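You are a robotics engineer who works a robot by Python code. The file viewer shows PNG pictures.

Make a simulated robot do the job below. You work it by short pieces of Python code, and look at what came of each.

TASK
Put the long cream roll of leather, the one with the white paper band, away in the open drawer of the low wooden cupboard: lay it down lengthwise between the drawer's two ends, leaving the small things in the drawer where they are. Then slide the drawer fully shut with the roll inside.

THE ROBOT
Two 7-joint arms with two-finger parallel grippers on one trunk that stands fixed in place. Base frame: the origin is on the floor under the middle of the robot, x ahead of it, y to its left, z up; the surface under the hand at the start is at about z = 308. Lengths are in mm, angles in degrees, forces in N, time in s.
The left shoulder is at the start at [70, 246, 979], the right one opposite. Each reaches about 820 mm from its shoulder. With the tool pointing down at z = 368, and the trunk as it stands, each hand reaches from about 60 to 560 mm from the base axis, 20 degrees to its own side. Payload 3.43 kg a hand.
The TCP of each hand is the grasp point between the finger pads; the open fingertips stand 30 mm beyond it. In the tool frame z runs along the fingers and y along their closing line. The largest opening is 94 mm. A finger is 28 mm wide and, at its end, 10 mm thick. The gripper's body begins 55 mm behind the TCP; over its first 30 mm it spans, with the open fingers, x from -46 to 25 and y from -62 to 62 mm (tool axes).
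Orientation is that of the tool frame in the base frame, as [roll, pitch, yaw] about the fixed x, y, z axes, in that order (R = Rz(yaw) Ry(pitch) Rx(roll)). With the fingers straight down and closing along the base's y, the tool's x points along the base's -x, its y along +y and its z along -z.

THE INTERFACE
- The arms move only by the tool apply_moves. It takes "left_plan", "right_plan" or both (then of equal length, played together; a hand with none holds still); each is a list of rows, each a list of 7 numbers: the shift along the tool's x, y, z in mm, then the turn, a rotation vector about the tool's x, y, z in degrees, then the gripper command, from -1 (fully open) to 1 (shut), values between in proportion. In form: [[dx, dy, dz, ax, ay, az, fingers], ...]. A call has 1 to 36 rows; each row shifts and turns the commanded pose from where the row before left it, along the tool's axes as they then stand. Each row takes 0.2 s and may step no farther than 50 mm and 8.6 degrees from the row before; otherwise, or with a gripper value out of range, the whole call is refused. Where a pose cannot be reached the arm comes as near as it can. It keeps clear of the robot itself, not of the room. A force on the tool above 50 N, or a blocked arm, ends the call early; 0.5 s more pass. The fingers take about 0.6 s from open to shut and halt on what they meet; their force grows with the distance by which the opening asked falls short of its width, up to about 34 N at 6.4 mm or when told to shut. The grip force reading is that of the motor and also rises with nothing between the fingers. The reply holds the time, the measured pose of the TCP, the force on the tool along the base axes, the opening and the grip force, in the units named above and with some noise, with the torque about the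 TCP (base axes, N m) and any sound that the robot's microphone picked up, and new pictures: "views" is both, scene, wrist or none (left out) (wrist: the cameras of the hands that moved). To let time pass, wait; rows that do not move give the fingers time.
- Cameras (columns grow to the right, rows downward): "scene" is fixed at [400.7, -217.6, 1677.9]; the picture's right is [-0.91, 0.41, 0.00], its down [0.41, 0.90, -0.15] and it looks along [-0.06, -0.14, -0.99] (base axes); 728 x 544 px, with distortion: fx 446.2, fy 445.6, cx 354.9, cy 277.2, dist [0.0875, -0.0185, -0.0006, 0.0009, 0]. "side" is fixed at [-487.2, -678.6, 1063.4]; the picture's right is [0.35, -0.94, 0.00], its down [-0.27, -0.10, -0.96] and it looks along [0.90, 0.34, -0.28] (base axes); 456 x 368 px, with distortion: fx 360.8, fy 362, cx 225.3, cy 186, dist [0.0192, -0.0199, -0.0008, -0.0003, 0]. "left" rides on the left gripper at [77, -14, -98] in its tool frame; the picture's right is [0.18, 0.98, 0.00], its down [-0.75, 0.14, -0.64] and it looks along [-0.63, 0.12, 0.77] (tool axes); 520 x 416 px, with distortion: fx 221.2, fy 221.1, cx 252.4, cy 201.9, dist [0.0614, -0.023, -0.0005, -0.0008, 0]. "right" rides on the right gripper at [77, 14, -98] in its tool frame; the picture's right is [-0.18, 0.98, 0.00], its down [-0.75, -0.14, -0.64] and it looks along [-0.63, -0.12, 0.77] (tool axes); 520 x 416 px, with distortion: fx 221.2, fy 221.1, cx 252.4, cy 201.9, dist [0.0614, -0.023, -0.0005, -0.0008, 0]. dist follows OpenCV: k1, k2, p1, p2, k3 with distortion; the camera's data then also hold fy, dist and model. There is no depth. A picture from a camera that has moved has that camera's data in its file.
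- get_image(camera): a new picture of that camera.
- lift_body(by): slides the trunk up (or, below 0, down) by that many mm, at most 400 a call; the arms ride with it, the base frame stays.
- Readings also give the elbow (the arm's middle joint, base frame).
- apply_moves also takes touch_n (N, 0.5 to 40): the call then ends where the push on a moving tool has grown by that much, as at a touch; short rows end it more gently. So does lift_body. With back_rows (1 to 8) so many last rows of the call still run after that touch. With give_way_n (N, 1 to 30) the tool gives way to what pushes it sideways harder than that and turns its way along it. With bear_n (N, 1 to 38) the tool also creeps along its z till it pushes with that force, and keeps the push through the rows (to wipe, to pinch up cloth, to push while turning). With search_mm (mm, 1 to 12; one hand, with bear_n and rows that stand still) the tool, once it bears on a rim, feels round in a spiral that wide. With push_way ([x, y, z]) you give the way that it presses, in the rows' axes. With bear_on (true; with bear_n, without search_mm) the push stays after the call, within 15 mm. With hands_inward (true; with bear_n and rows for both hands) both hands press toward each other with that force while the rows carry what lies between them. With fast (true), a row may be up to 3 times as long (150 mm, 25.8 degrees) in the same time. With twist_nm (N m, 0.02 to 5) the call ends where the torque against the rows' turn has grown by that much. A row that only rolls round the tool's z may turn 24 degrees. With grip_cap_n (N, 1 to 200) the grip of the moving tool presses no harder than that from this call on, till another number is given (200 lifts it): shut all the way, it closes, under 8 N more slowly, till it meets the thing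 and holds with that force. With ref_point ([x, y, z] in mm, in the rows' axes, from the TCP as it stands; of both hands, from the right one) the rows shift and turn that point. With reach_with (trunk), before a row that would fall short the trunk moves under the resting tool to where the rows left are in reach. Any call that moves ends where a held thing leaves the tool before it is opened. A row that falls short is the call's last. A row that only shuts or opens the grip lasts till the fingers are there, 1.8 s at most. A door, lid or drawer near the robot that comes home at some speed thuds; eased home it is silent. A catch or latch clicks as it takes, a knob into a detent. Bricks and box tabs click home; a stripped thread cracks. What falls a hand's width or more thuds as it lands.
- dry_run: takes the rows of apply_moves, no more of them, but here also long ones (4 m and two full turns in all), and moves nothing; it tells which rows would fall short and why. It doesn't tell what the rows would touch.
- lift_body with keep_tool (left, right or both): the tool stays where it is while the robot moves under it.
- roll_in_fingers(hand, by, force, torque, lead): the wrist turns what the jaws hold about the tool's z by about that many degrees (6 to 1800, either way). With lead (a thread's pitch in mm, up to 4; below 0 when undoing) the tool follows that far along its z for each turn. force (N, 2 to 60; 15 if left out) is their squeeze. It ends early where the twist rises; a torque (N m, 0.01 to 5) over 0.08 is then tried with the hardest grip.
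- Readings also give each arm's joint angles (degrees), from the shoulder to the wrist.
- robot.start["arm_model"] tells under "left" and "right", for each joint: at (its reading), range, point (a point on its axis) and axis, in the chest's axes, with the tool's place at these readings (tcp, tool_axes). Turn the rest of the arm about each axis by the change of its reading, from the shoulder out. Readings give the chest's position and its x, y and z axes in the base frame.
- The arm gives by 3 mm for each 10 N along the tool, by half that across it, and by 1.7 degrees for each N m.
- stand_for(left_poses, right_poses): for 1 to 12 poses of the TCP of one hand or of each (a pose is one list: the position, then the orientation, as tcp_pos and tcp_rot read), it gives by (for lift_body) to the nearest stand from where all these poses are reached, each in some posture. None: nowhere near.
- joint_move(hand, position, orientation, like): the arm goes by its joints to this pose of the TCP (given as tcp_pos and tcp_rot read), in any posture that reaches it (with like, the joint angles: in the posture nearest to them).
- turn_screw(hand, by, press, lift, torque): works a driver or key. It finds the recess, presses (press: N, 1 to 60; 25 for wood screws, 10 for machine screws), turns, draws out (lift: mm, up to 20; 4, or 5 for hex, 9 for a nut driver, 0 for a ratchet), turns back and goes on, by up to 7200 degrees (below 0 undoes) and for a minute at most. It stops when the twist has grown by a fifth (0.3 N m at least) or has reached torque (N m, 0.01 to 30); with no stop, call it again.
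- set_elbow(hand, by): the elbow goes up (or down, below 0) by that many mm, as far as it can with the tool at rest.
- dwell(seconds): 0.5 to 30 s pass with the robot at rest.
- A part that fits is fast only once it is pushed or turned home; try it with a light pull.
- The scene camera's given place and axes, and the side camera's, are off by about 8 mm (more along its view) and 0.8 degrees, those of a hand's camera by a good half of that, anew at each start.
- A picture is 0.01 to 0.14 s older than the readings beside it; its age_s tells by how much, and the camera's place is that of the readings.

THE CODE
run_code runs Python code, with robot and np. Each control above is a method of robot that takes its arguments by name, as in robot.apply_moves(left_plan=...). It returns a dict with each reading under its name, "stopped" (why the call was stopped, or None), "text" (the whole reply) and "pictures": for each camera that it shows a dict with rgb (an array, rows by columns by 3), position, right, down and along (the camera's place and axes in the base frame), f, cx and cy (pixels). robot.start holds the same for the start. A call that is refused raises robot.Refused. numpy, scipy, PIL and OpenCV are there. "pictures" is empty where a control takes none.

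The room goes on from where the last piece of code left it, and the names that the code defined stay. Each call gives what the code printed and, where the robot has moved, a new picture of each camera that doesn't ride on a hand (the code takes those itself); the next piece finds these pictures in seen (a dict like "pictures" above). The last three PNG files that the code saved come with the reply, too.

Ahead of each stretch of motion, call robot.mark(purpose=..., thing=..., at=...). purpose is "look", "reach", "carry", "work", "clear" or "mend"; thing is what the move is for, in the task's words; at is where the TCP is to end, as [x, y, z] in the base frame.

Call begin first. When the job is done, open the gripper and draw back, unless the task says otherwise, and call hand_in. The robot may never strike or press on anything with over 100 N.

Request:
begin()

```text
The code runs in /workdir/runs/start0.
t: 0.0
left_tcp_pos: [423.6, -3.1, 1055.6]
left_tcp_rot: [-180.0, 0.1, 180.0]
left_contact_force: [0.2, 0.0, -0.1]
left_ft_torque: [-0.02, 0.01, 0.02]
left_width: 94.0
left_gripper_force: 0.0
left_joint angles: [160.3, 2.4, 47.4, 83.0, 15.8, -102.6, 78.7]
left_elbow: [190.6, 233.9, 1246.5]
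right_tcp_pos: [393.6, -419.6, 1090.0]
right_tcp_rot: [179.9, 0.0, -180.0]
right_contact_force: [-0.3, 0.2, 0.5]
right_ft_torque: [0.02, 0.02, 0.02]
right_width: 93.9
right_gripper_force: 0.1
right_joint angles: [169.6, 65.9, 43.8, 92.9, 44.7, 163.9, 127.7]
right_elbow: [118.7, -503.1, 1107.9]
trunk travel left (down, up): [-559.0, 281.0]
chest position: [1.1, -0.9, 978.7]
chest axes: [[1.0, -0.0002, -0.0001], [0.0002, 1.0, 0.0002], [0.0001, -0.0002, 1.0]]
at 0 s; pictures: scene, side
```

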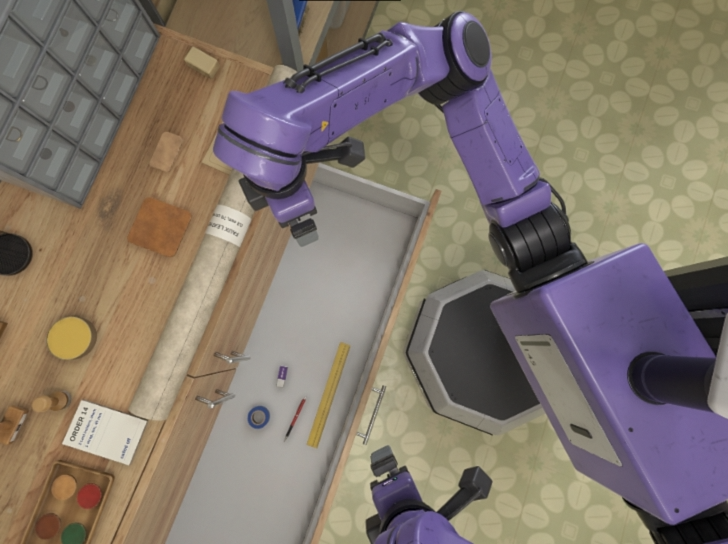

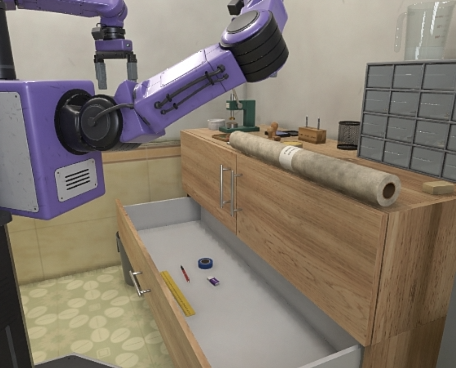

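```python
from PIL import Image
import cv2
print(robot.start.keys())
print(robot.start["arm_model"])
P={}
for c in ["scene","side","left","right"]:
    r=robot.get_image(camera=c)
    p=r["pictures"][c]; P[c]=p
    print(c,{k:v for k,v in p.items() if k!='rgb'})
def save(p,name,s=2,box=None):
    im=Image.fromarray(np.asarray(p['rgb']).astype(np.uint8))
    if box: im=im.crop(box)
    im=im.resize((int(im.width*s),int(im.height*s)),Image.LANCZOS); im.save(name)
save(P['scene'],'scene.png'); save(P['left'],'left.png'); save(P['right'],'right.png'); 
```

```text
dict_keys(['stopped', 'text', 't', 'left_tcp_pos', 'left_tcp_rot', 'left_contact_force', 'left_ft_torque', 'left_width', 'left_gripper_force', 'left_joint angles', 'left_elbow', 'right_tcp_pos', 'right_tcp_rot', 'right_contact_force', 'right_ft_torque', 'right_width', 'right_gripper_force', 'right_joint angles', 'right_elbow', 'trunk travel left (down, up)', 'chest position', 'chest axes', 'pictures', 'arm_model'])
{'left': {'at': [160.26, 2.43, 47.44, 83.04, 15.83, -102.64, 78.74], 'range': [[-66.0, 170.0], [-23.0, 147.0], [-147.0, 147.0], [2.0, 144.0], [-164.0, 164.0], [-164.0, 164.0], [-172.0, 172.0]], 'point': [[69.9, 177.3, 0.0], [69.9, 246.5, 0.0], [99.2, 250.2, 81.7], [186.8, 237.0, 266.4], [267.5, 163.2, 285.9], [422.9, -1.7, 266.9], [423.1, -1.8, 211.9]], 'axis': [[0.0, -1.0, 0.0002], [-0.9413, 0.0001, 0.3376], [-0.3373, -0.0426, -0.9404], [0.6836, 0.6758, -0.2758], [-0.6833, 0.7253, 0.0835], [-0.8507, -0.1692, 0.4976], [-0.0031, 0.0007, 1.0]], 'slides': [False, False, False, False, False, False, False], 'tcp': [423.5, -1.9, 76.9], 'tool_axes': [[-1.0, -0.0005, -0.0031], [-0.0005, 1.0, -0.0007], [0.0031, -0.0007, -1.0]]}, 'right': {'at': [169.6, 65.9, 43.84, 92.87, 44.68, 163.87, 127.67], 'range': [[-66.0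, 170.0], [-23.0, 147.0], [-147.0, 147.0], [2.0, 144.0], [-164.0, 164.0], [-164.0, 164.0], [-172.0, 172.0]], 'point': [[69.9, -176.9, 0.1], [69.9, -246.1, 0.1], [76.3, -325.4, 35.0], [115.7, -502.0, 131.1], [206.7, -493.5, 194.1], [392.9, -418.8, 301.2], [393.0, -418.8, 246.2]], 'axis': [[0.0, -1.0, 0.0002], [0.9836, 0.0, -0.1804], [0.0737, -0.9128, 0.4018], [-0.5625, 0.2947, 0.7725], [0.8188, 0.3283, 0.471], [0.686, 0.5292, -0.4994], [0.001, 0.0001, -1.0]], 'slides': [False, False, False, False, False, False, False], 'tcp': [393.1, -418.8, 111.2], 'tool_axes': [[-1.0, 0.0002, -0.001], [0.0002, 1.0, 0.0001], [0.001, 0.0001, -1.0]]}}
scene {'position': array([ 400.7, -217.6, 1677.9]), 'right': array([-0.9116,  0.4111,  0.    ]), 'down': array([ 0.4063,  0.9011, -0.1515]), 'along': array([-0.0623, -0.1381, -0.9885]), 'f': 446.2, 'cx': 354.9, 'cy': 277.2, 'fy': 445.6, 'dist': array([ 0.0875, -0.0185, -0.0006,  0.0009,  0.    ]), 'model': 'radial', 'age_s': 0.102}
side {'position': array([-487.2, -678.6, 1063.4]), 'right': array([ 0.3501, -0.9367,  0.    ]), 'down': array([-0.267 , -0.0998, -0.9585]), 'along': array([ 0.8979,  0.3355, -0.285 ]), 'f': 360.8, 'cx': 225.3, 'cy': 186.0, 'fy': 362.0, 'dist': array([ 0.0192, -0.0199, -0.0008, -0.0003,  0.    ]), 'model': 'radial', 'age_s': 0.108}
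left {'position': array([ 347.1,  -16. , 1152.4]), 'right': array([-1.855e-01,  9.827e-01,  1.000e-04]), 'down': array([0.7519, 0.1419, 0.6439]), 'along': array([ 0.6327,  0.1195, -0.7651]), 'f': 221.2, 'cx': 252.4, 'cy': 201.9, 'fy': 221.1, 'dist': array([ 0.0614, -0.023 , -0.0005, -0.0008,  0.    ]), 'model': 'radial', 'age_s': 0.105}
right {'position': array([ 315.6, -404.7, 1187. ]), 'right': array([ 1.847e-01,  9.828e-01, -6.000e-04]), 'down': array([ 0.754 , -0.1413,  0.6414]), 'along': array([ 0.6304, -0.1189, -0.7672]), 'f': 221.2, 'cx': 252.4, 'cy': 201.9, 'fy': 221.1, 'dist': array([ 0.0614, -0.023 , -0.0005, -0.0008,  0.    ]), 'model': 'radial', 'age_s': 0.098}
at 0 s; pictures: scene.png, left.png, right.png
```

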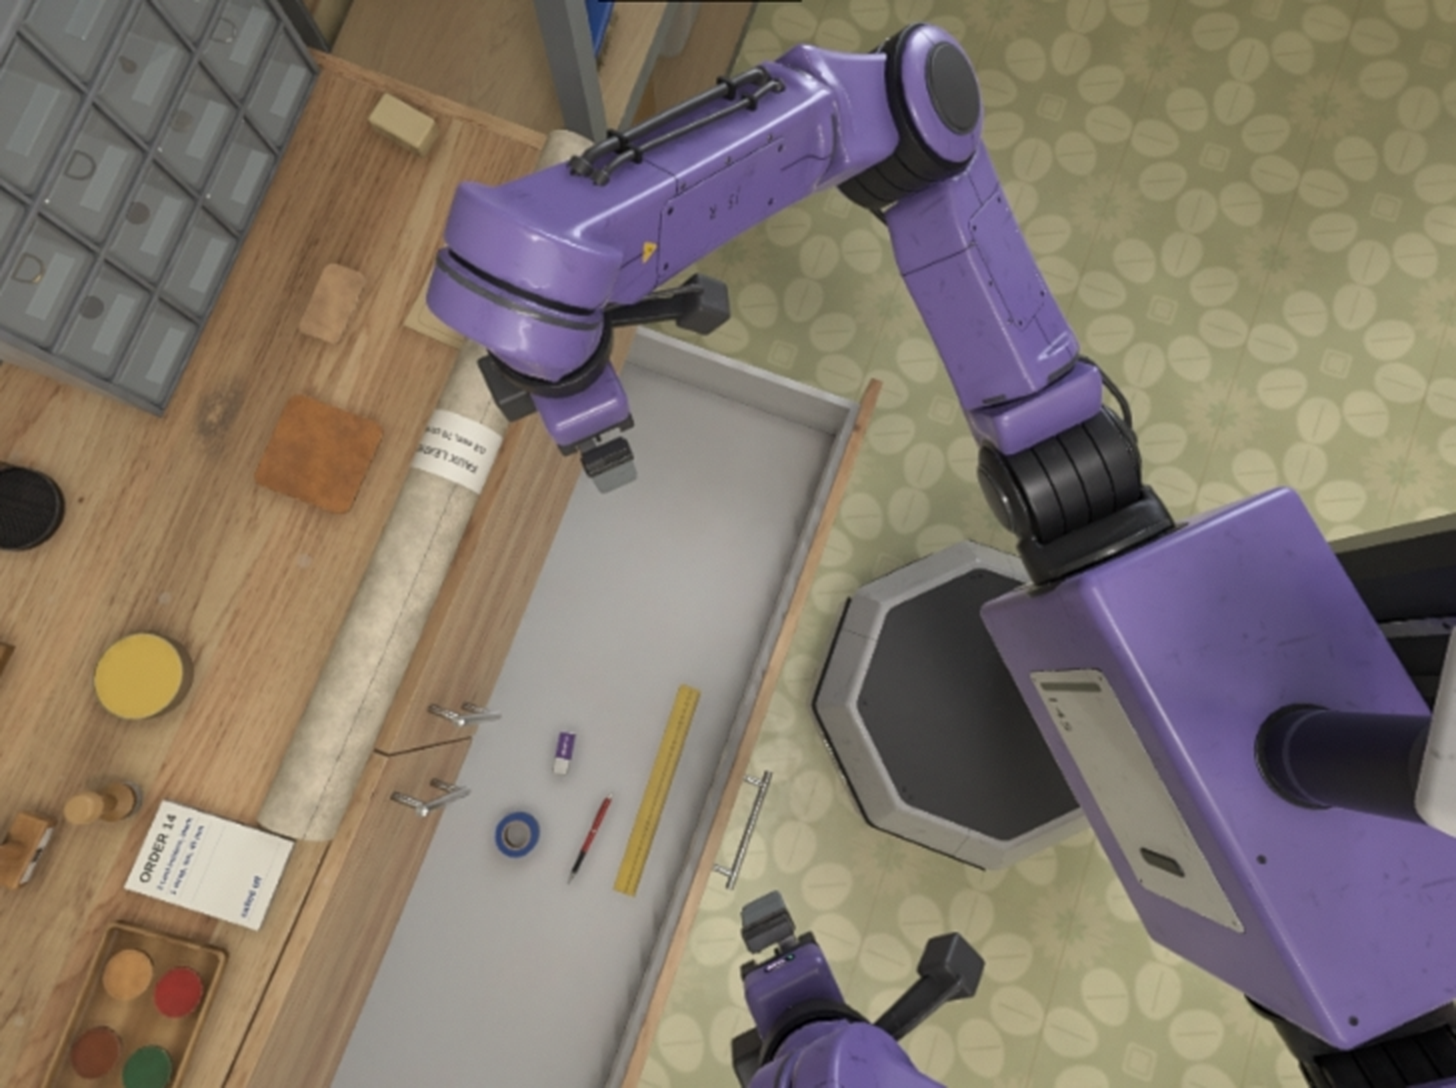

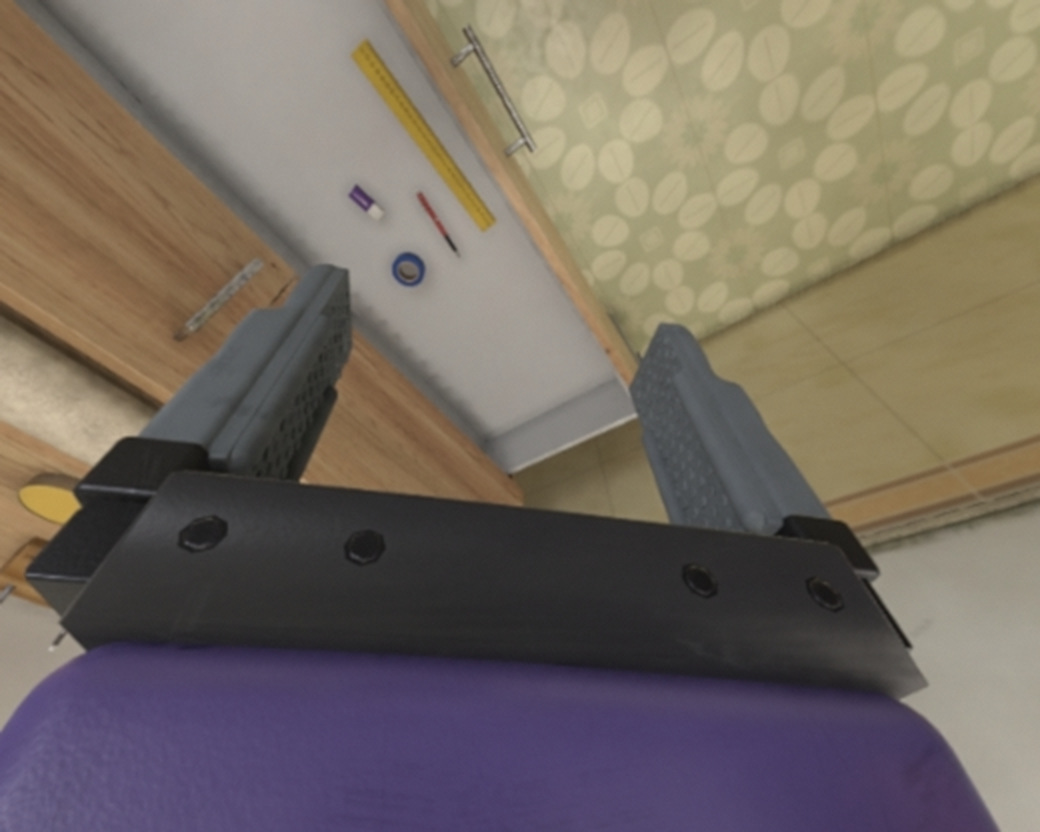

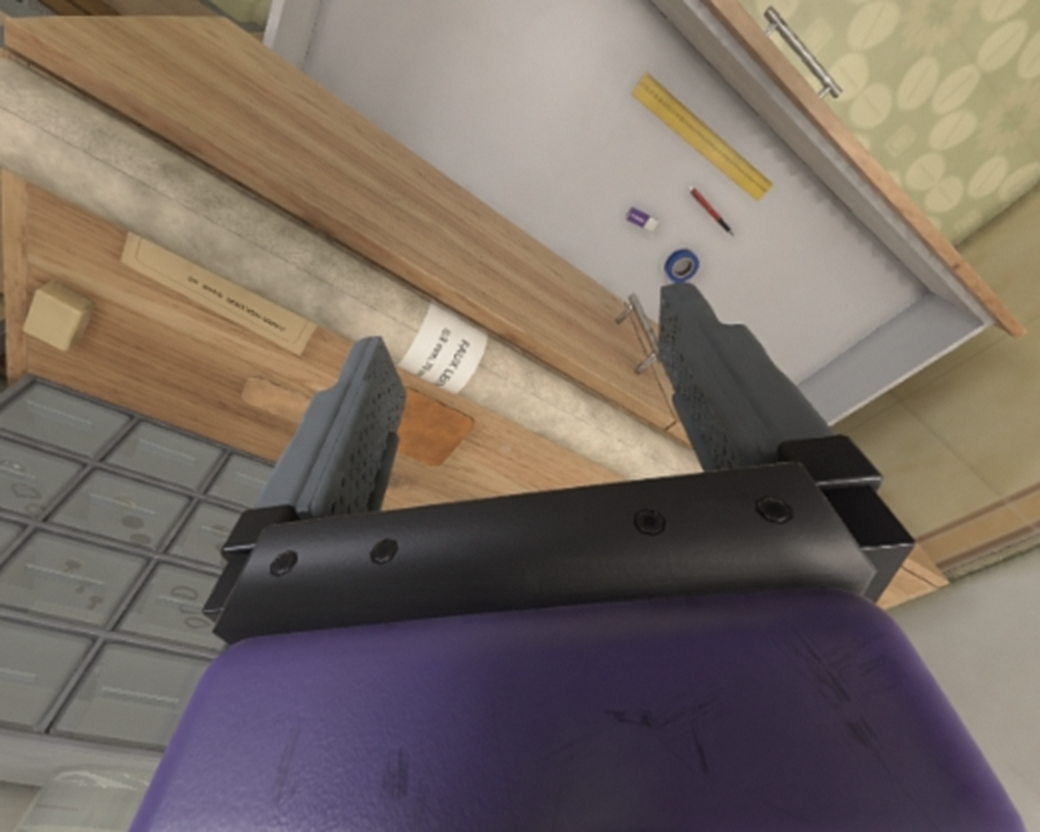

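```python
save(P['side'],'side.png',3)
save(P['scene'],'sc1.png',4,(100,280,420,544))
save(P['scene'],'sc2.png',4,(170,30,470,290))
```

```text
at 0 s; pictures: side.png, sc1.png, sc2.png
```

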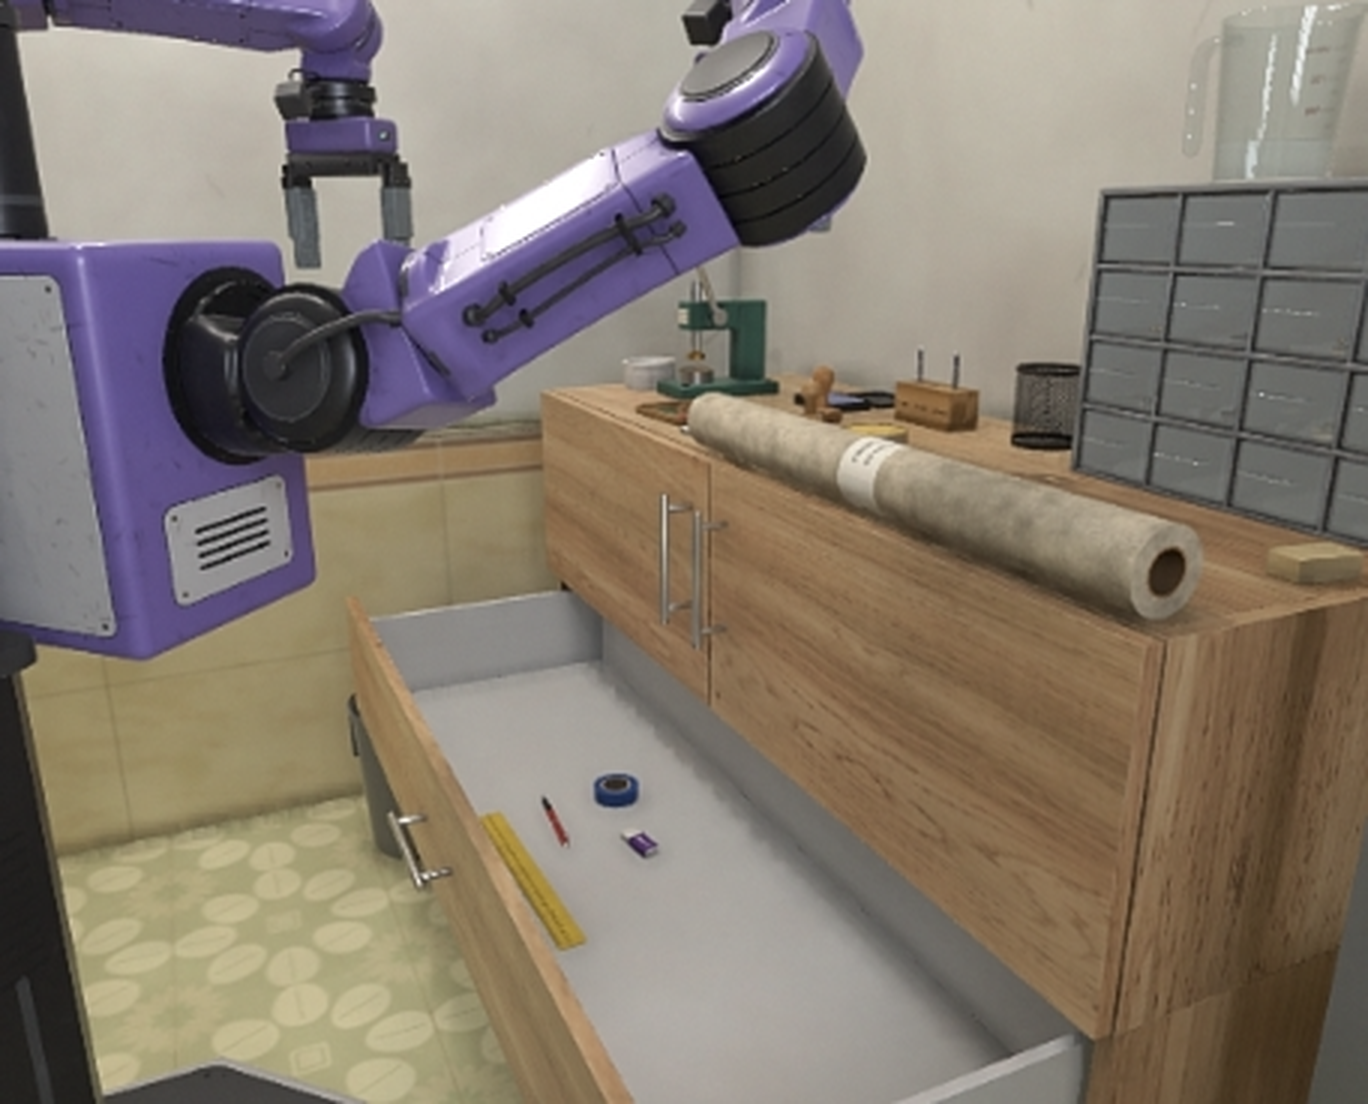

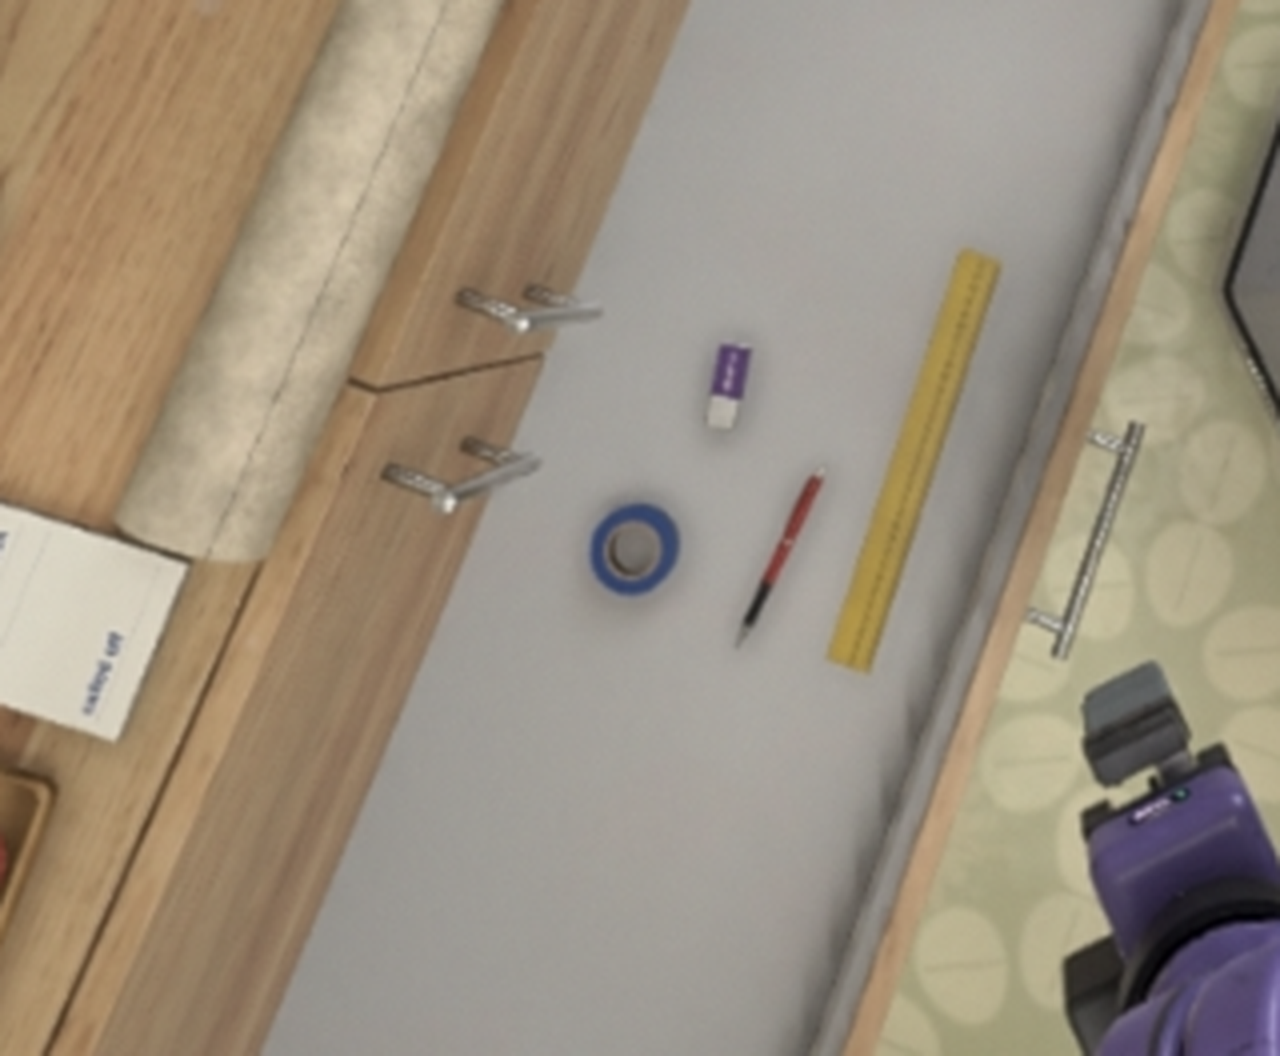

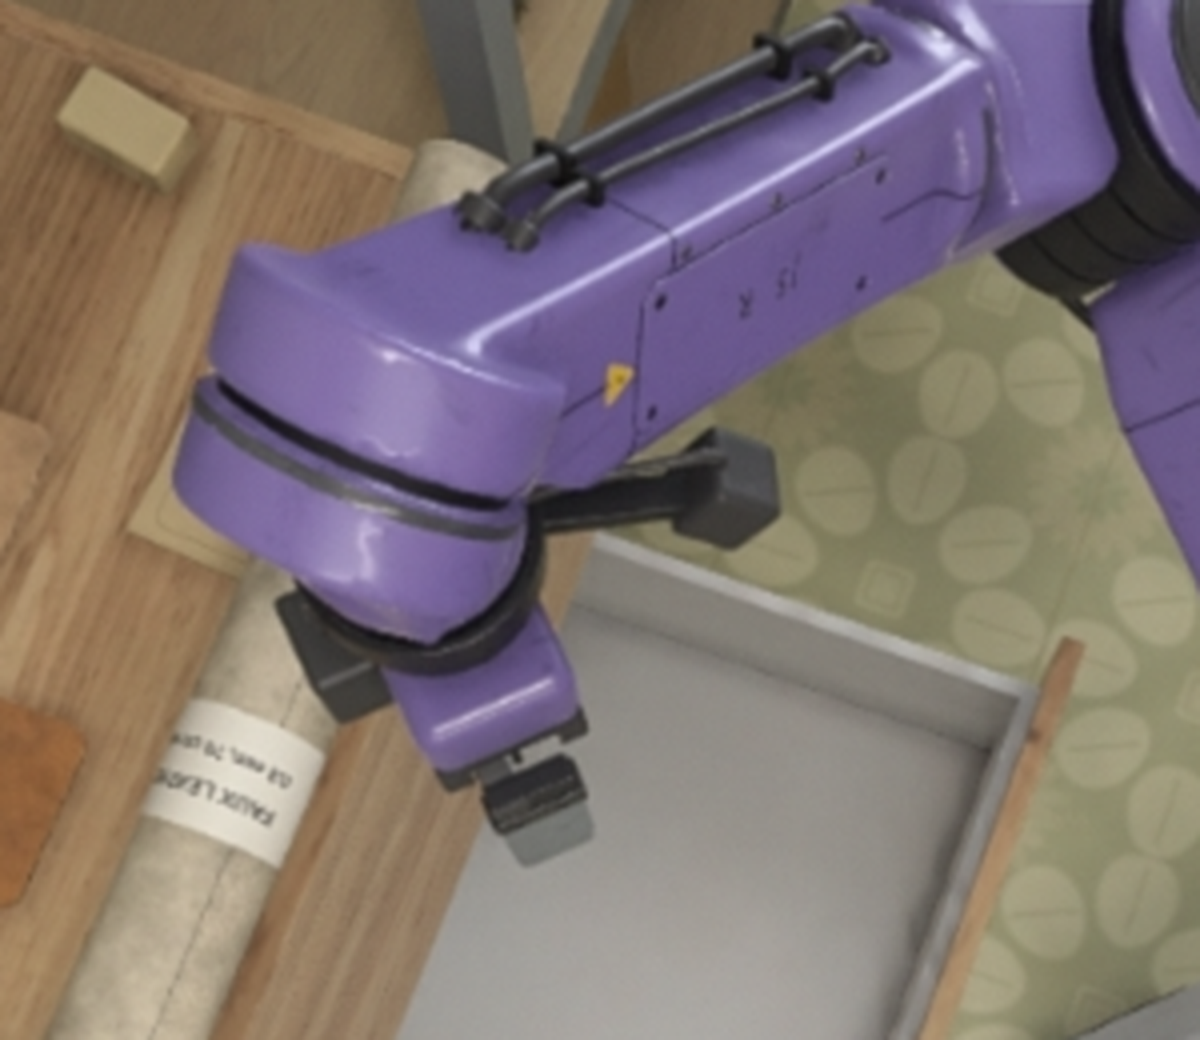

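```python
from scipy.spatial.transform import Rotation as Rot
np.set_printoptions(precision=1,suppress=True,linewidth=160)
def Km(p): return np.array([[p['f'],0,p['cx']],[0,p['fy'],p['cy']],[0,0,1.]])
def Rm(p): return np.array([p['right'],p['down'],p['along']],float)
def ray(p,uv):
    n=cv2.undistortPoints(np.array([[uv]],float),Km(p),np.array(p['dist'],float))[0,0]
    d=Rm(p).T@np.array([n[0],n[1],1.]); return np.array(p['position'],float),d/np.linalg.norm(d)
def proj(p,X):
    X=np.atleast_2d(np.array(X,float)); c=(X-p['position'])@Rm(p).T
    return cv2.projectPoints(c,np.zeros(3),np.zeros(3),Km(p),np.array(p['dist'],float))[0][:,0]
def onz(p,uv,z):
    o,d=ray(p,uv); return o+d*(z-o[2])/d[2]
def tri(obs):
    A=np.zeros((3,3));b=np.zeros(3)
    for p,uv in obs:
        o,d=ray(p,uv);M=np.eye(3)-np.outer(d,d);A+=M;b+=M@o
    X=np.linalg.solve(A,b)
    return X,[np.round(proj(p,X)[0]-uv,1) for p,uv in obs]
def U(x,y,s=2,o=(0,0)): return np.array([(x+.5)/s-.5+o[0],(y+.5)/s-.5+o[1]])
S1=lambda x,y:('scene',U(x,y,4,(100,280)))
S2=lambda x,y:('scene',U(x,y,4,(170,30)))
SC=lambda x,y:('scene',U(x,y))
SD=lambda x,y:('side',U(x,y,3))
L=lambda x,y:('left',U(x,y))
R=lambda x,y:('right',U(x,y))
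pts={
'tape':[S1(633,550),SD(616,784),L(408,270),R(682,265)],
'rulerA':[S1(964,249),SD(587,941),L(352,55),R(632,93)],
'rulerB':[S1(1001,261),SD(561,949),L(367,39),R(647,72)],
'rulerC':[S1(829,658),SD(500,812),L(484,231),R(760,198)],
'rulerD':[S1(869,674),L(497,222),R(773,184)],
'pentip':[S1(738,647),SD(544,795),L(459,256),R(734,236)],
'penend':[S1(822,468),SD(568,848),L(419,191),R(690,186)],
'eraser':[S1(728,386),SD(640,840),L(366,202),R(642,219)],
'hA':[S1(1136,424),SD(423,884),L(467,28),R(769,10)],
'hB':[S1(1059,657),SD(392,815),L(532,151),R(837,95)],
'doorgap_top':[S1(378,390),SD(709,461),R(668,429)],
'doorgap_bot':[S1(543,355),SD(709,705)],
'dh1top':[S1(522,322),SD(697,511)],
'dh1bot':[S1(600,312),SD(697,646),R(632,295)],
'dh2top':[S1(447,502),SD(664,496)],
'dh2bot':[S1(538,461),SD(665,622)],
'front_left_top':[SD(351,598),R(1022,334)],
'inner_left_front_top':[SD(372,620),R(985,325),L(636,415)],
}
for k,v in pts.items():
    print(k,*tri([(P[c],uv) for c,uv in v]))
```

```text
tape [ 727.  -137.6  347.7] [array([4.1, 2.7]), array([0.3, 0.5]), array([-1.8,  1. ]), array([-1.2,  1.3])]
rulerA [ 431.3 -231.6  326.8] [array([3. , 3.7]), array([ 0.3, -0. ]), array([-2.4,  1.8]), array([-2.2, -0.2])]
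rulerB [ 409.5 -210.7  326.8] [array([3.3, 4.1]), array([ 0.3, -0.1]), array([-2.6,  1.9]), array([-2.7, -0.2])]
rulerC [633.6  -9.  331.6] [array([3.7, 3.5]), array([0. , 0.1]), array([-2.2,  0.7]), array([-2.,  1.])]
rulerD [614.8  12.1 326. ] [array([2.8, 3.3]), array([-2. ,  0.5]), array([-1.7,  0.6])]
pentip [689.1 -45.8 335.4] [array([3.3, 2.7]), array([0., 0.]), array([-1.5,  1.5]), array([-1.8,  0.1])]
penend [ 589.7 -129.9  327.7] [array([3.1, 3.9]), array([-0.1,  0.3]), array([-2.7,  0.4]), array([-1.7,  0.9])]
eraser [ 625.7 -214.   336.5] [array([3.6, 2.9]), array([0.2, 0.3]), array([-1.7,  1.5]), array([-1.7,  0.6])]
hA [368.3 -70.7 399.6] [array([3.7, 4.2]), array([0.6, 0.1]), array([-3.6,  1.5]), array([-1.9,  0. ])]
hB [482.1  43.9 398.6] [array([2.9, 3.7]), array([ 1.3, -0.1]), array([-2.1,  0.4]), array([-1. , -0.4])]
doorgap_top [ 695.3 -284.2  812.6] [array([2.7, 1.9]), array([ 2. , -0.2]), array([0.7, 0.3])]
doorgap_bot [ 700.2 -285.4  502.5] [array([2.1, 1.9]), array([ 1.9, -0.3])]
dh1top [ 636.1 -289.1  767.5] [array([2.1, 2. ]), array([ 1.7, -0.3])]
dh1bot [ 632.7 -287.3  605.7] [array([3.1, 2. ]), array([ 0.6, -0.2]), array([-1.9,  1.6])]
dh2top [ 700.9 -224.2  765. ] [array([2.2, 2. ]), array([ 1.6, -0.3])]
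dh2bot [ 698.7 -225.7  605.2] [array([1.9, 1.6]), array([ 1.6, -0.2])]
front_left_top [889.1 397.3 501. ] [array([0.4, 0.2]), array([ 0.9, -0.1])]
inner_left_front_top [885.  358.1 470.8] [array([ 0.2, -0. ]), array([0.2, 0.8]), array([ 0.3, -0.8])]
at 0 s; pictures: none, as the robot has not moved
```

```python
lt=np.array(robot.start['left_tcp_pos']);rt=np.array(robot.start['right_tcp_pos'])
def inv(uv,s,o=(0,0)): return (np.array(uv)-o+.5)*s-.5
print(inv(proj(P['scene'],[lt+[14,-57,-30],lt+[-14,-57,-30]]),4,(100,280)))
print(inv(proj(P['scene'],[rt+[14,57,-30],rt+[-14,57,-30]]),4,(170,30)))
print(inv(proj(P['side'],[lt+[14,47,-30],lt+[-14,57,-30],lt+[0,52,-30],rt+[0,52,-30],rt+[0,-52,-30]]),3))
print(inv(proj(P['left'],[lt+[14,47,-30],lt+[-14,47,-30],lt+[-14,57,-30],lt+[14,-47,-30],lt+[-14,-47,-30],lt+[-14,-57,-30]]),2))
print(inv(proj(P['right'],[rt+[14,47,-30],rt+[-14,47,-30],rt+[-14,57,-30],rt+[14,-47,-30],rt+[-14,-47,-30],rt+[-14,-57,-30]]),2))
save(P['side'],'a.png',8,(70,20,170,110))
save(P['side'],'b.png',6,(215,110,425,230))
save(P['right'],'c.png',4,(0,0,380,260))
```

```text
[[1112.1  734.8]
 [1185.9  699.2]]
[[554.3 893.4]
 [627.  861.6]]
[[323.  274.5]
 [296.1 275.2]
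 [309.7 274.8]
 [697.5 239.6]
 [821.  239.7]]
[[621.  390.3]
 [651.9 323.2]
 [681.3 328. ]
 [355.9 349.5]
 [352.7 270.8]
 [317.1 264.2]]
[[648.  355.5]
 [650.2 278.4]
 [685.1 272.1]
 [385.8 395.2]
 [354.7 329.1]
 [325.5 333.8]]
at 0 s; pictures: a.png, b.png, c.png
```

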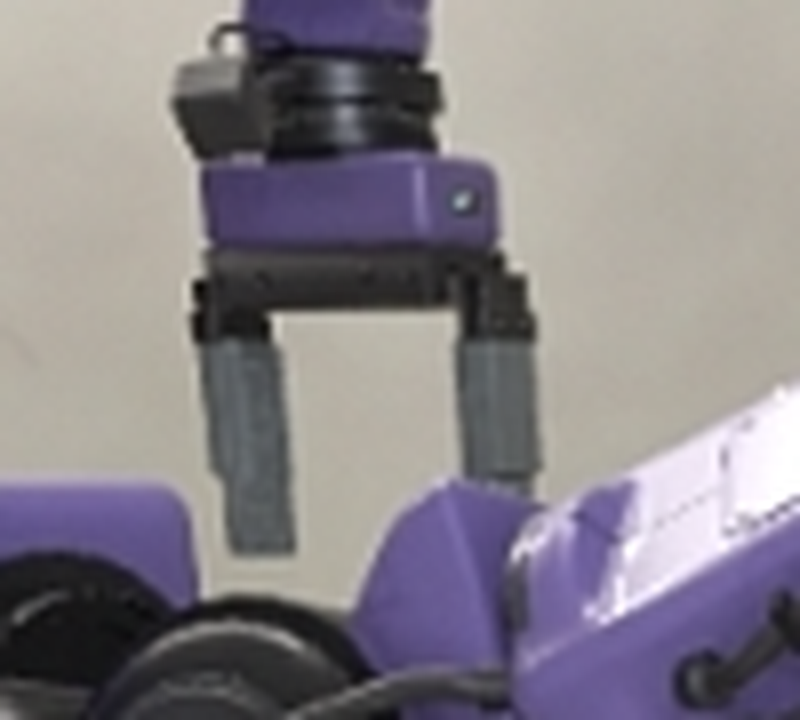

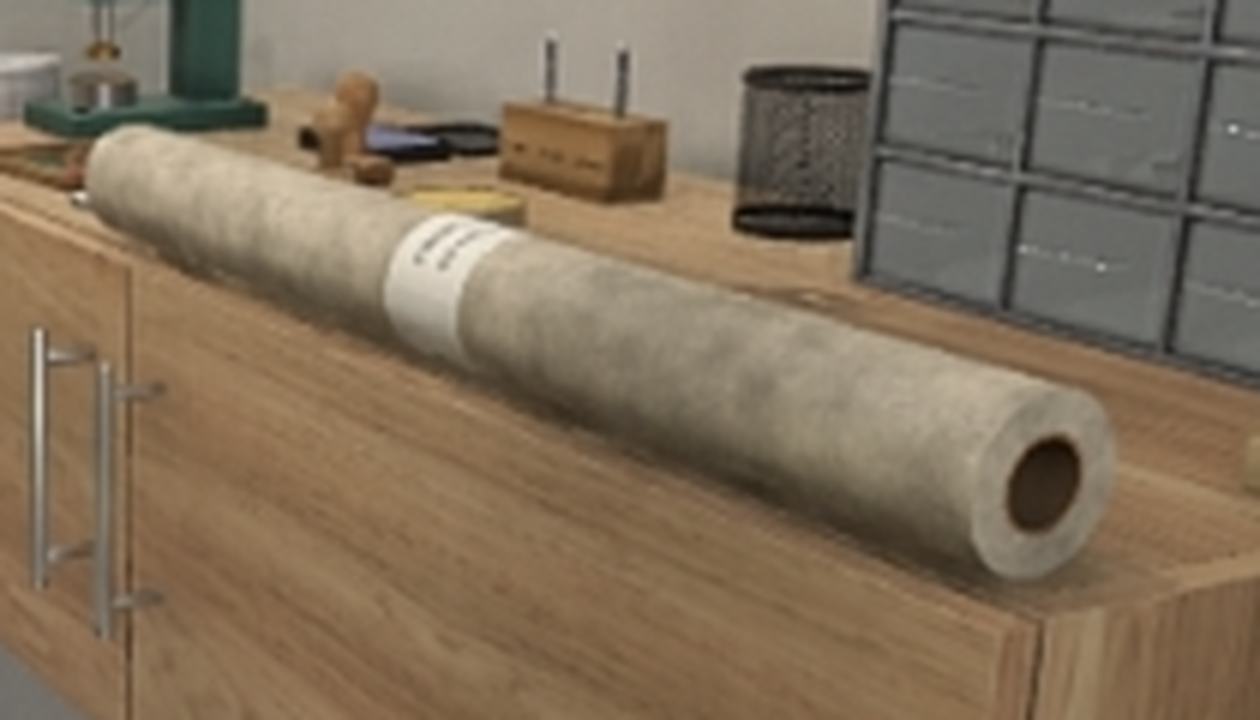

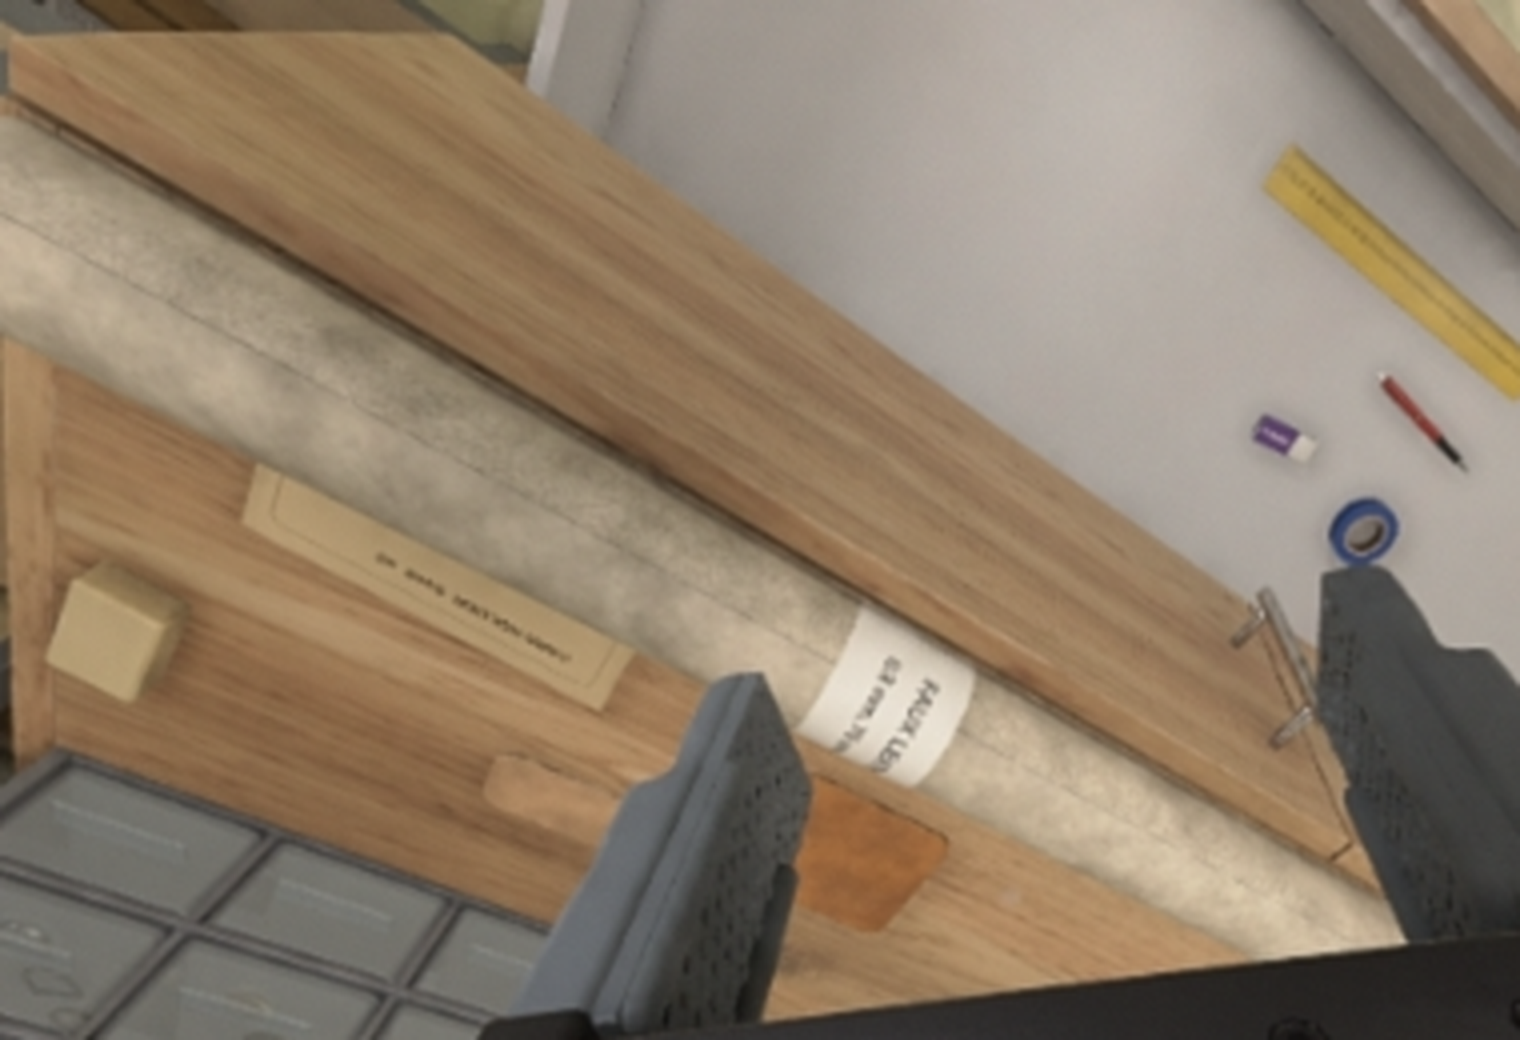

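```python
from scipy.optimize import least_squares
import copy
RC=lambda x,y:('right',U(x,y,4))
SB=lambda x,y:('side',U(x,y,6,(215,110)))
known=[(lt+[14,-57,-30],S1(1086,698)),(lt+[-14,-57,-30],S1(1158,661)),(rt+[14,57,-30],S2(525,868)),(rt+[-14,57,-30],S2(596,837)),
(lt+[0,52,-30],('side',U(263,553,8,(70,20)))),
(lt+[14,47,-30],L(630,386)),(lt+[-14,47,-30],L(660,322)),(lt+[-14,57,-30],L(688,326)),(lt+[-14,-47,-30],L(350,268)),(lt+[-14,-57,-30],L(314,263)),(lt+[14,-47,-30],L(353,347)),
(rt+[-14,47,-30],RC(1322,571)),(rt+[-14,57,-30],RC(1386,563)),(rt+[14,-47,-30],RC(813,785)),(rt+[-14,-47,-30],RC(763,671)),(rt+[-14,-57,-30],RC(711,679))]
# cupboard frame: u along the length (to +x+y), v into the cupboard, origin at door gap on door face
names=dict(ox=697,oy=-285,yaw=45,ztop=810,zdb=500,hw=640,zf=320,vf=-340,zft=498,zw=470,iw=600,vi=-320,vh=-385,zh=398,hl=80,vdh=-40,udh=45,zdh1=766,zdh0=605,vb=100)
def W(q,u,v,z):
    a=np.radians(q['yaw']); return np.array([q['ox']+u*np.cos(a)+v*np.sin(a),q['oy']+u*np.sin(a)-v*np.cos(a),z])
model=[(lambda q:(0,0,q['ztop']),[S1(378,390),SB(129,268),RC(1350,847)]),
(lambda q:(0,0,q['zdb']),pts['doorgap_bot']),
(lambda q:(-q['hw'],0,q['ztop']),[SB(1003,629),RC(12,41)]),
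(lambda q:(-q['hw'],0,q['zdb']),[SD(1094,1040),RC(450,33)]),
(lambda q:(q['hw'],0,q['ztop']),[SD(541,392),R(948,582)]),
(lambda q:(q['hw'],0,q['zdb']),[SD(548,570),L(523,490)]),
(lambda q:(-q['udh'],q['vdh'],q['zdh1']),pts['dh1top']),
(lambda q:(-q['udh'],q['vdh'],q['zdh0']),pts['dh1bot']),
(lambda q:(q['udh'],q['vdh'],q['zdh1']),pts['dh2top']),
(lambda q:(q['udh'],q['vdh'],q['zdh0']),pts['dh2bot']),
(lambda q:(-q['hl'],q['vh'],q['zh']),pts['hA']),
(lambda q:(q['hl'],q['vh'],q['zh']),pts['hB']),
(lambda q:(-q['hw'],q['vf'],q['zft']),[S2(1085,644)]),
(lambda q:(q['hw'],q['vf'],q['zft']),[SD(346,599),R(1026,331)]),
(lambda q:(q['iw'],q['vi'],q['zw']),[SD(372,622),R(983,325)]),
(lambda q:(-q['iw'],q['vi'],q['zw']),[S2(1020,697)]),
(lambda q:(-q['iw'],q['vi'],q['zf']),[S2(988,750)]),
(lambda q:(q['iw'],q['vi'],q['zf']),[R(932,294)]),
(lambda q:(q['iw'],q['vb'],q['zf']),[SD(602,661)]),
]
free=['tape','rulerA','rulerB','rulerC','rulerD','pentip','penend','eraser']
X0=np.array([tri([(P[c],uv) for c,uv in pts[k]])[0] for k in free])
cams=['scene','side','left','right']
def adj(p,d):
    q=dict(p); Rr=Rm(p); 
    q['position']=np.array(p['position'],float)+Rr.T@d[:3]
    Rn=Rot.from_rotvec(np.radians(d[3:6])).as_matrix()@Rr
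    q['right'],q['down'],q['along']=Rn; return q
def unpack(x):
    C={c:adj(P[c],x[6*i:6*i+6]) for i,c in enumerate(cams)}
    q=dict(zip(names,x[24:24+len(names)])); X=x[24+len(names):].reshape(-1,3); return C,q,X
def res(x):
    C,q,X=unpack(x); r=[]
    for i,c in enumerate(cams):
        s=np.array([6,6,10,.6,.6,.6])*(1 if i<2 else .6); r+=list(x[6*i:6*i+6]/s)
    for Xk,(c,uv) in known: r+=list((proj(C[c],Xk)[0]-uv)/(0.8 if c in('scene','side') else 1.5))
    for f,obs in model:
        for c,uv in obs: r+=list((proj(C[c],W(q,*f(q)))[0]-uv)/.6)
    for k,Xk in zip(free,X):
        for c,uv in pts[k]: r+=list((proj(C[c],Xk)[0]-uv)/.5)
        if k.startswith('ruler'): r.append((Xk[2]-q['zf']-2)/1)
    return np.array(r)
x0=np.r_[np.zeros(24),list(names.values()),X0.ravel()]
sol=least_squares(res,x0,loss='soft_l1',x_scale='jac')
C,Q,X=unpack(sol.x); D={c:sol.x[6*i:6*i+6] for i,c in enumerate(cams)}
for c in cams: print(c,np.round(D[c],2).tolist())
print({k:round(v,1) for k,v in Q.items()})
def toC(X):
    a=np.radians(Q['yaw']); d=np.array(X,float)-[Q['ox'],Q['oy'],0]
    return np.array([d[0]*np.cos(a)+d[1]*np.sin(a),d[0]*np.sin(a)-d[1]*np.cos(a),d[2]])
for k,Xk in zip(free,X): print(k,Xk,toC(Xk))
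print(res(sol.x))
```

```text
scene [8.18, 6.83, -5.3, 0.26, -0.2, -0.39]
side [0.17, 2.43, -1.04, 0.35, -0.01, -0.18]
left [-0.8, -0.39, 3.65, 0.13, -0.02, 0.17]
right [-5.16, -0.78, -9.33, 0.25, 0.3, -0.05]
{'ox': np.float64(700.1), 'oy': np.float64(-278.6), 'yaw': np.float64(45.2), 'ztop': np.float64(797.9), 'zdb': np.float64(484.8), 'hw': np.float64(643.8), 'zf': np.float64(311.9), 'vf': np.float64(-348.1), 'zft': np.float64(477.9), 'zw': np.float64(447.5), 'iw': np.float64(604.2), 'vi': np.float64(-317.2), 'vh': np.float64(-385.6), 'zh': np.float64(385.5), 'hl': np.float64(82.2), 'vdh': np.float64(-41.0), 'udh': np.float64(46.4), 'zdh1': np.float64(753.6), 'zdh0': np.float64(588.8), 'vb': np.float64(82.0)}
tape [ 734.2 -133.3  331.3] [127.1 -78.1 331.3]
rulerA [ 431.7 -228.7  313.8] [-153.7 -225.6  313.8]
rulerB [ 409.5 -207.3  313.8] [-154.1 -256.4  313.8]
rulerC [639.3  -2.2 314.1] [ 153.3 -237.9  314.1]
rulerD [618.5  18.7 313.9] [ 153.5 -267.3  313.9]
pentip [695.8 -39.5 318.4] [ 166.6 -171.5  318.4]
penend [ 593.  -125.7  312.8] [  33.1 -183.7  312.8]
eraser [ 629.5 -211.1  321.6] [ -1.8 -97.6 321.6]
[ 1.4  1.1 -0.5  0.4 -0.3 -0.7  0.   0.4 -0.1  0.6 -0.  -0.3 -0.2 -0.1  0.6  0.4 -0.1  0.5 -1.4 -0.2 -1.6  0.7  0.8 -0.1 -0.  -0.1  0.2  0.3  0.2  0.   0.5
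 -0.3 -0.1 -0.2 -1.4  1.5 -0.5 -0.1  0.2  0.2  0.4 -0.4  0.2 -1.1  0.5  0.3 -0.4  0.4 -0.1 -0.2  0.6  1.2  0.  -0.3 -0.4 -0.2 -0.4 -0.   1.  -0.5  0.  -1.4
  2.2 -0.6  0.2  1.2 -0.1  0.2 -0.2 -0.8  0.4 -0.7  0.5  0.5  0.2 -0.1 -0.2  0.2  0.2 -0.7 -0.2  0.3 -0.2  0.1 -0.2  0.6 -1.1 -0.  -0.4  0.9  1.1  0.4  0.2
  0.  -0.3 -0.7 -0.8  1.  -0.4  0.5  0.3  0.3 -0.1  0.8 -0.8  0.1 -0.3  0.9 -0.6 -0.2  0.9 -0.5  1.1 -0.6  1.2 -0.7 -0.2  0.5  0.5  0.4  0.5  0.3 -0.1 -0.
  0.2 -0.4 -1.3 -0.4  0.9 -0.3 -1.3 -2.3 -0.1 -0.8  1.  -0.5  0.6  0.4  0.2  0.5  0.7  1.4 -0.7  0.2  0.  -0.3 -0.  -0.1  0.  -0.6 -0.1 -0.1  1.  -0.3 -0.4
 -0.3 -0.  -1.  -0.4 -0.1  0.8  0.3 -0.5  0.3 -0.1 -0.  -1.2  1.1  0.2 -0.2 -0.2  0.1 -0.4  0.5  0.3 -0.1 -0.2 -0.7 -0.4 -0.3  1.   1.8 -0.6 -0.9 -0.2  0.9
 -0.6  0.2 -1.2 -1.5  0.   0.8  0.5 -0.7  0.3  0.   0.4  0.7  0.2  0.1]
at 0 s; pictures: none, as the robot has not moved
```

```python
sil=[S1(115,520),S1(225,252),S1(334,0),S1(270,548),S1(375,305),S1(504,0),S2(145,812),S2(189,702),S2(278,866),S2(328,752),S2(418,150),S2(245,570),S2(54,1038),S2(208,1038),
SB(155,128),SB(470,215),SB(517,229),SB(800,310),SB(1075,389),
RC(862,606),RC(975,670),RC(800,733),RC(905,787),RC(258,464),RC(634,652),RC(20,342)]
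endA=[SB(1045,484)] # centre of the near end
rimA=[SB(1115,455),SB(973,515),SB(1020,579),SB(1066,389),SB(1085,540),SB(1000,432),S2(445,140),S2(485,152)]
rimB=[S1(210,559),S1(160,546),S1(250,560),SB(87,175),SB(105,133),SB(130,125)]
bandA=[S2(235,709),S2(290,731),SB(458,315),SB(480,257)]
bandB=[S2(190,826),S2(245,852),SB(384,290),SB(405,232)]
def rres(x):
    u0,v0,u1,v1,z,r,b0,b1=x
    A=W(Q,u0,v0,z);B=W(Q,u1,v1,z);ax=(B-A)/np.linalg.norm(B-A);out=[]
    for c,uv in sil:
        o,d=ray(C[c],uv);n=np.cross(d,ax);n/=np.linalg.norm(n);out.append(abs((o-A)@n)-r)
    def onpl(c,uv,Pt):
        o,d=ray(C[c],uv);return o+d*((Pt-o)@ax)/(d@ax)
    for c,uv in endA: out+=list((proj(C[c],A)[0]-uv)*2.5)
    e1=np.array([0,0,1.]);e2=np.cross(ax,e1);th=np.linspace(0,2*np.pi,720)
    for obs,Pt,top in((rimA,A,0),(rimB,B,1),(bandA,A+ax*b0,1),(bandB,A+ax*b1,1)):
        for c,uv in obs:
            N=np.outer(np.cos(th),e1)+np.outer(np.sin(th),e2)
            if top or c=='scene': N=N[N@(C[c]['position']-Pt)>0]
            out.append(np.min(np.linalg.norm(proj(C[c],Pt+r*N)-uv,axis=1))*2.2)
    return np.array(out)
s2=least_squares(rres,[-650,40,60,40,830,32,320,380],diff_step=1e-3,loss='soft_l1')
print(s2.x,rres(s2.x))
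def ortho(p,z,ur,vr,s=1.):
    us=np.arange(ur[0],ur[1],1/s);vs=np.arange(vr[0],vr[1],1/s)
    UU,VV=np.meshgrid(us,vs);Xs=W(Q,UU.ravel(),VV.ravel(),np.full(UU.size,z)).T
    uv=proj(p,Xs).reshape(*UU.shape,2).astype(np.float32)
    im=cv2.remap(np.asarray(p['rgb']).astype(np.uint8),uv[...,0],uv[...,1],cv2.INTER_CUBIC)
    for u in range(int(np.ceil(ur[0]/50))*50,ur[1],50):
        x=int((u-ur[0])*s);im[::4,x]=(255,0,0);cv2.putText(im,str(u),(x+2,12),0,.4,(255,0,0))
    for v in range(int(np.ceil(vr[0]/50))*50,vr[1],50):
        y=int((v-vr[0])*s);im[y,::4]=(255,0,0);cv2.putText(im,str(v),(2,y-2),0,.4,(255,0,0))
    return Image.fromarray(im)
ortho(C['scene'],318,(-200,260),(-330,0),3).save('a.png')
ortho(C['scene'],798,(-700,200),(-100,350),1.6).save('b.png')
ortho(C['right'],798,(-700,200),(-100,350),1.6).save('c.png')
```

```text
[-620.1   39.6   76.7   39.8  836.5   33.4  299.   359.3] [-2.   1.9  2.8 -0.1  0.  -0.  -1.   0.2 -0.8  0.4  0.1  0.1 -3.7 -0.  -1.6  0.1 -0.1 -0.3 -0.5 -1.9 -1.4  0.2  0.8  1.   1.1  0.2  0.8 -0.6  1.2  0.1  1.1
  0.7  0.4  0.4  0.8  0.9  0.3  0.1  0.3  0.1  0.9  0.7  0.3  0.7  0.5  0.7  1.3  0.4  1.1  1.5]
at 0 s; pictures: a.png, b.png, c.png
```

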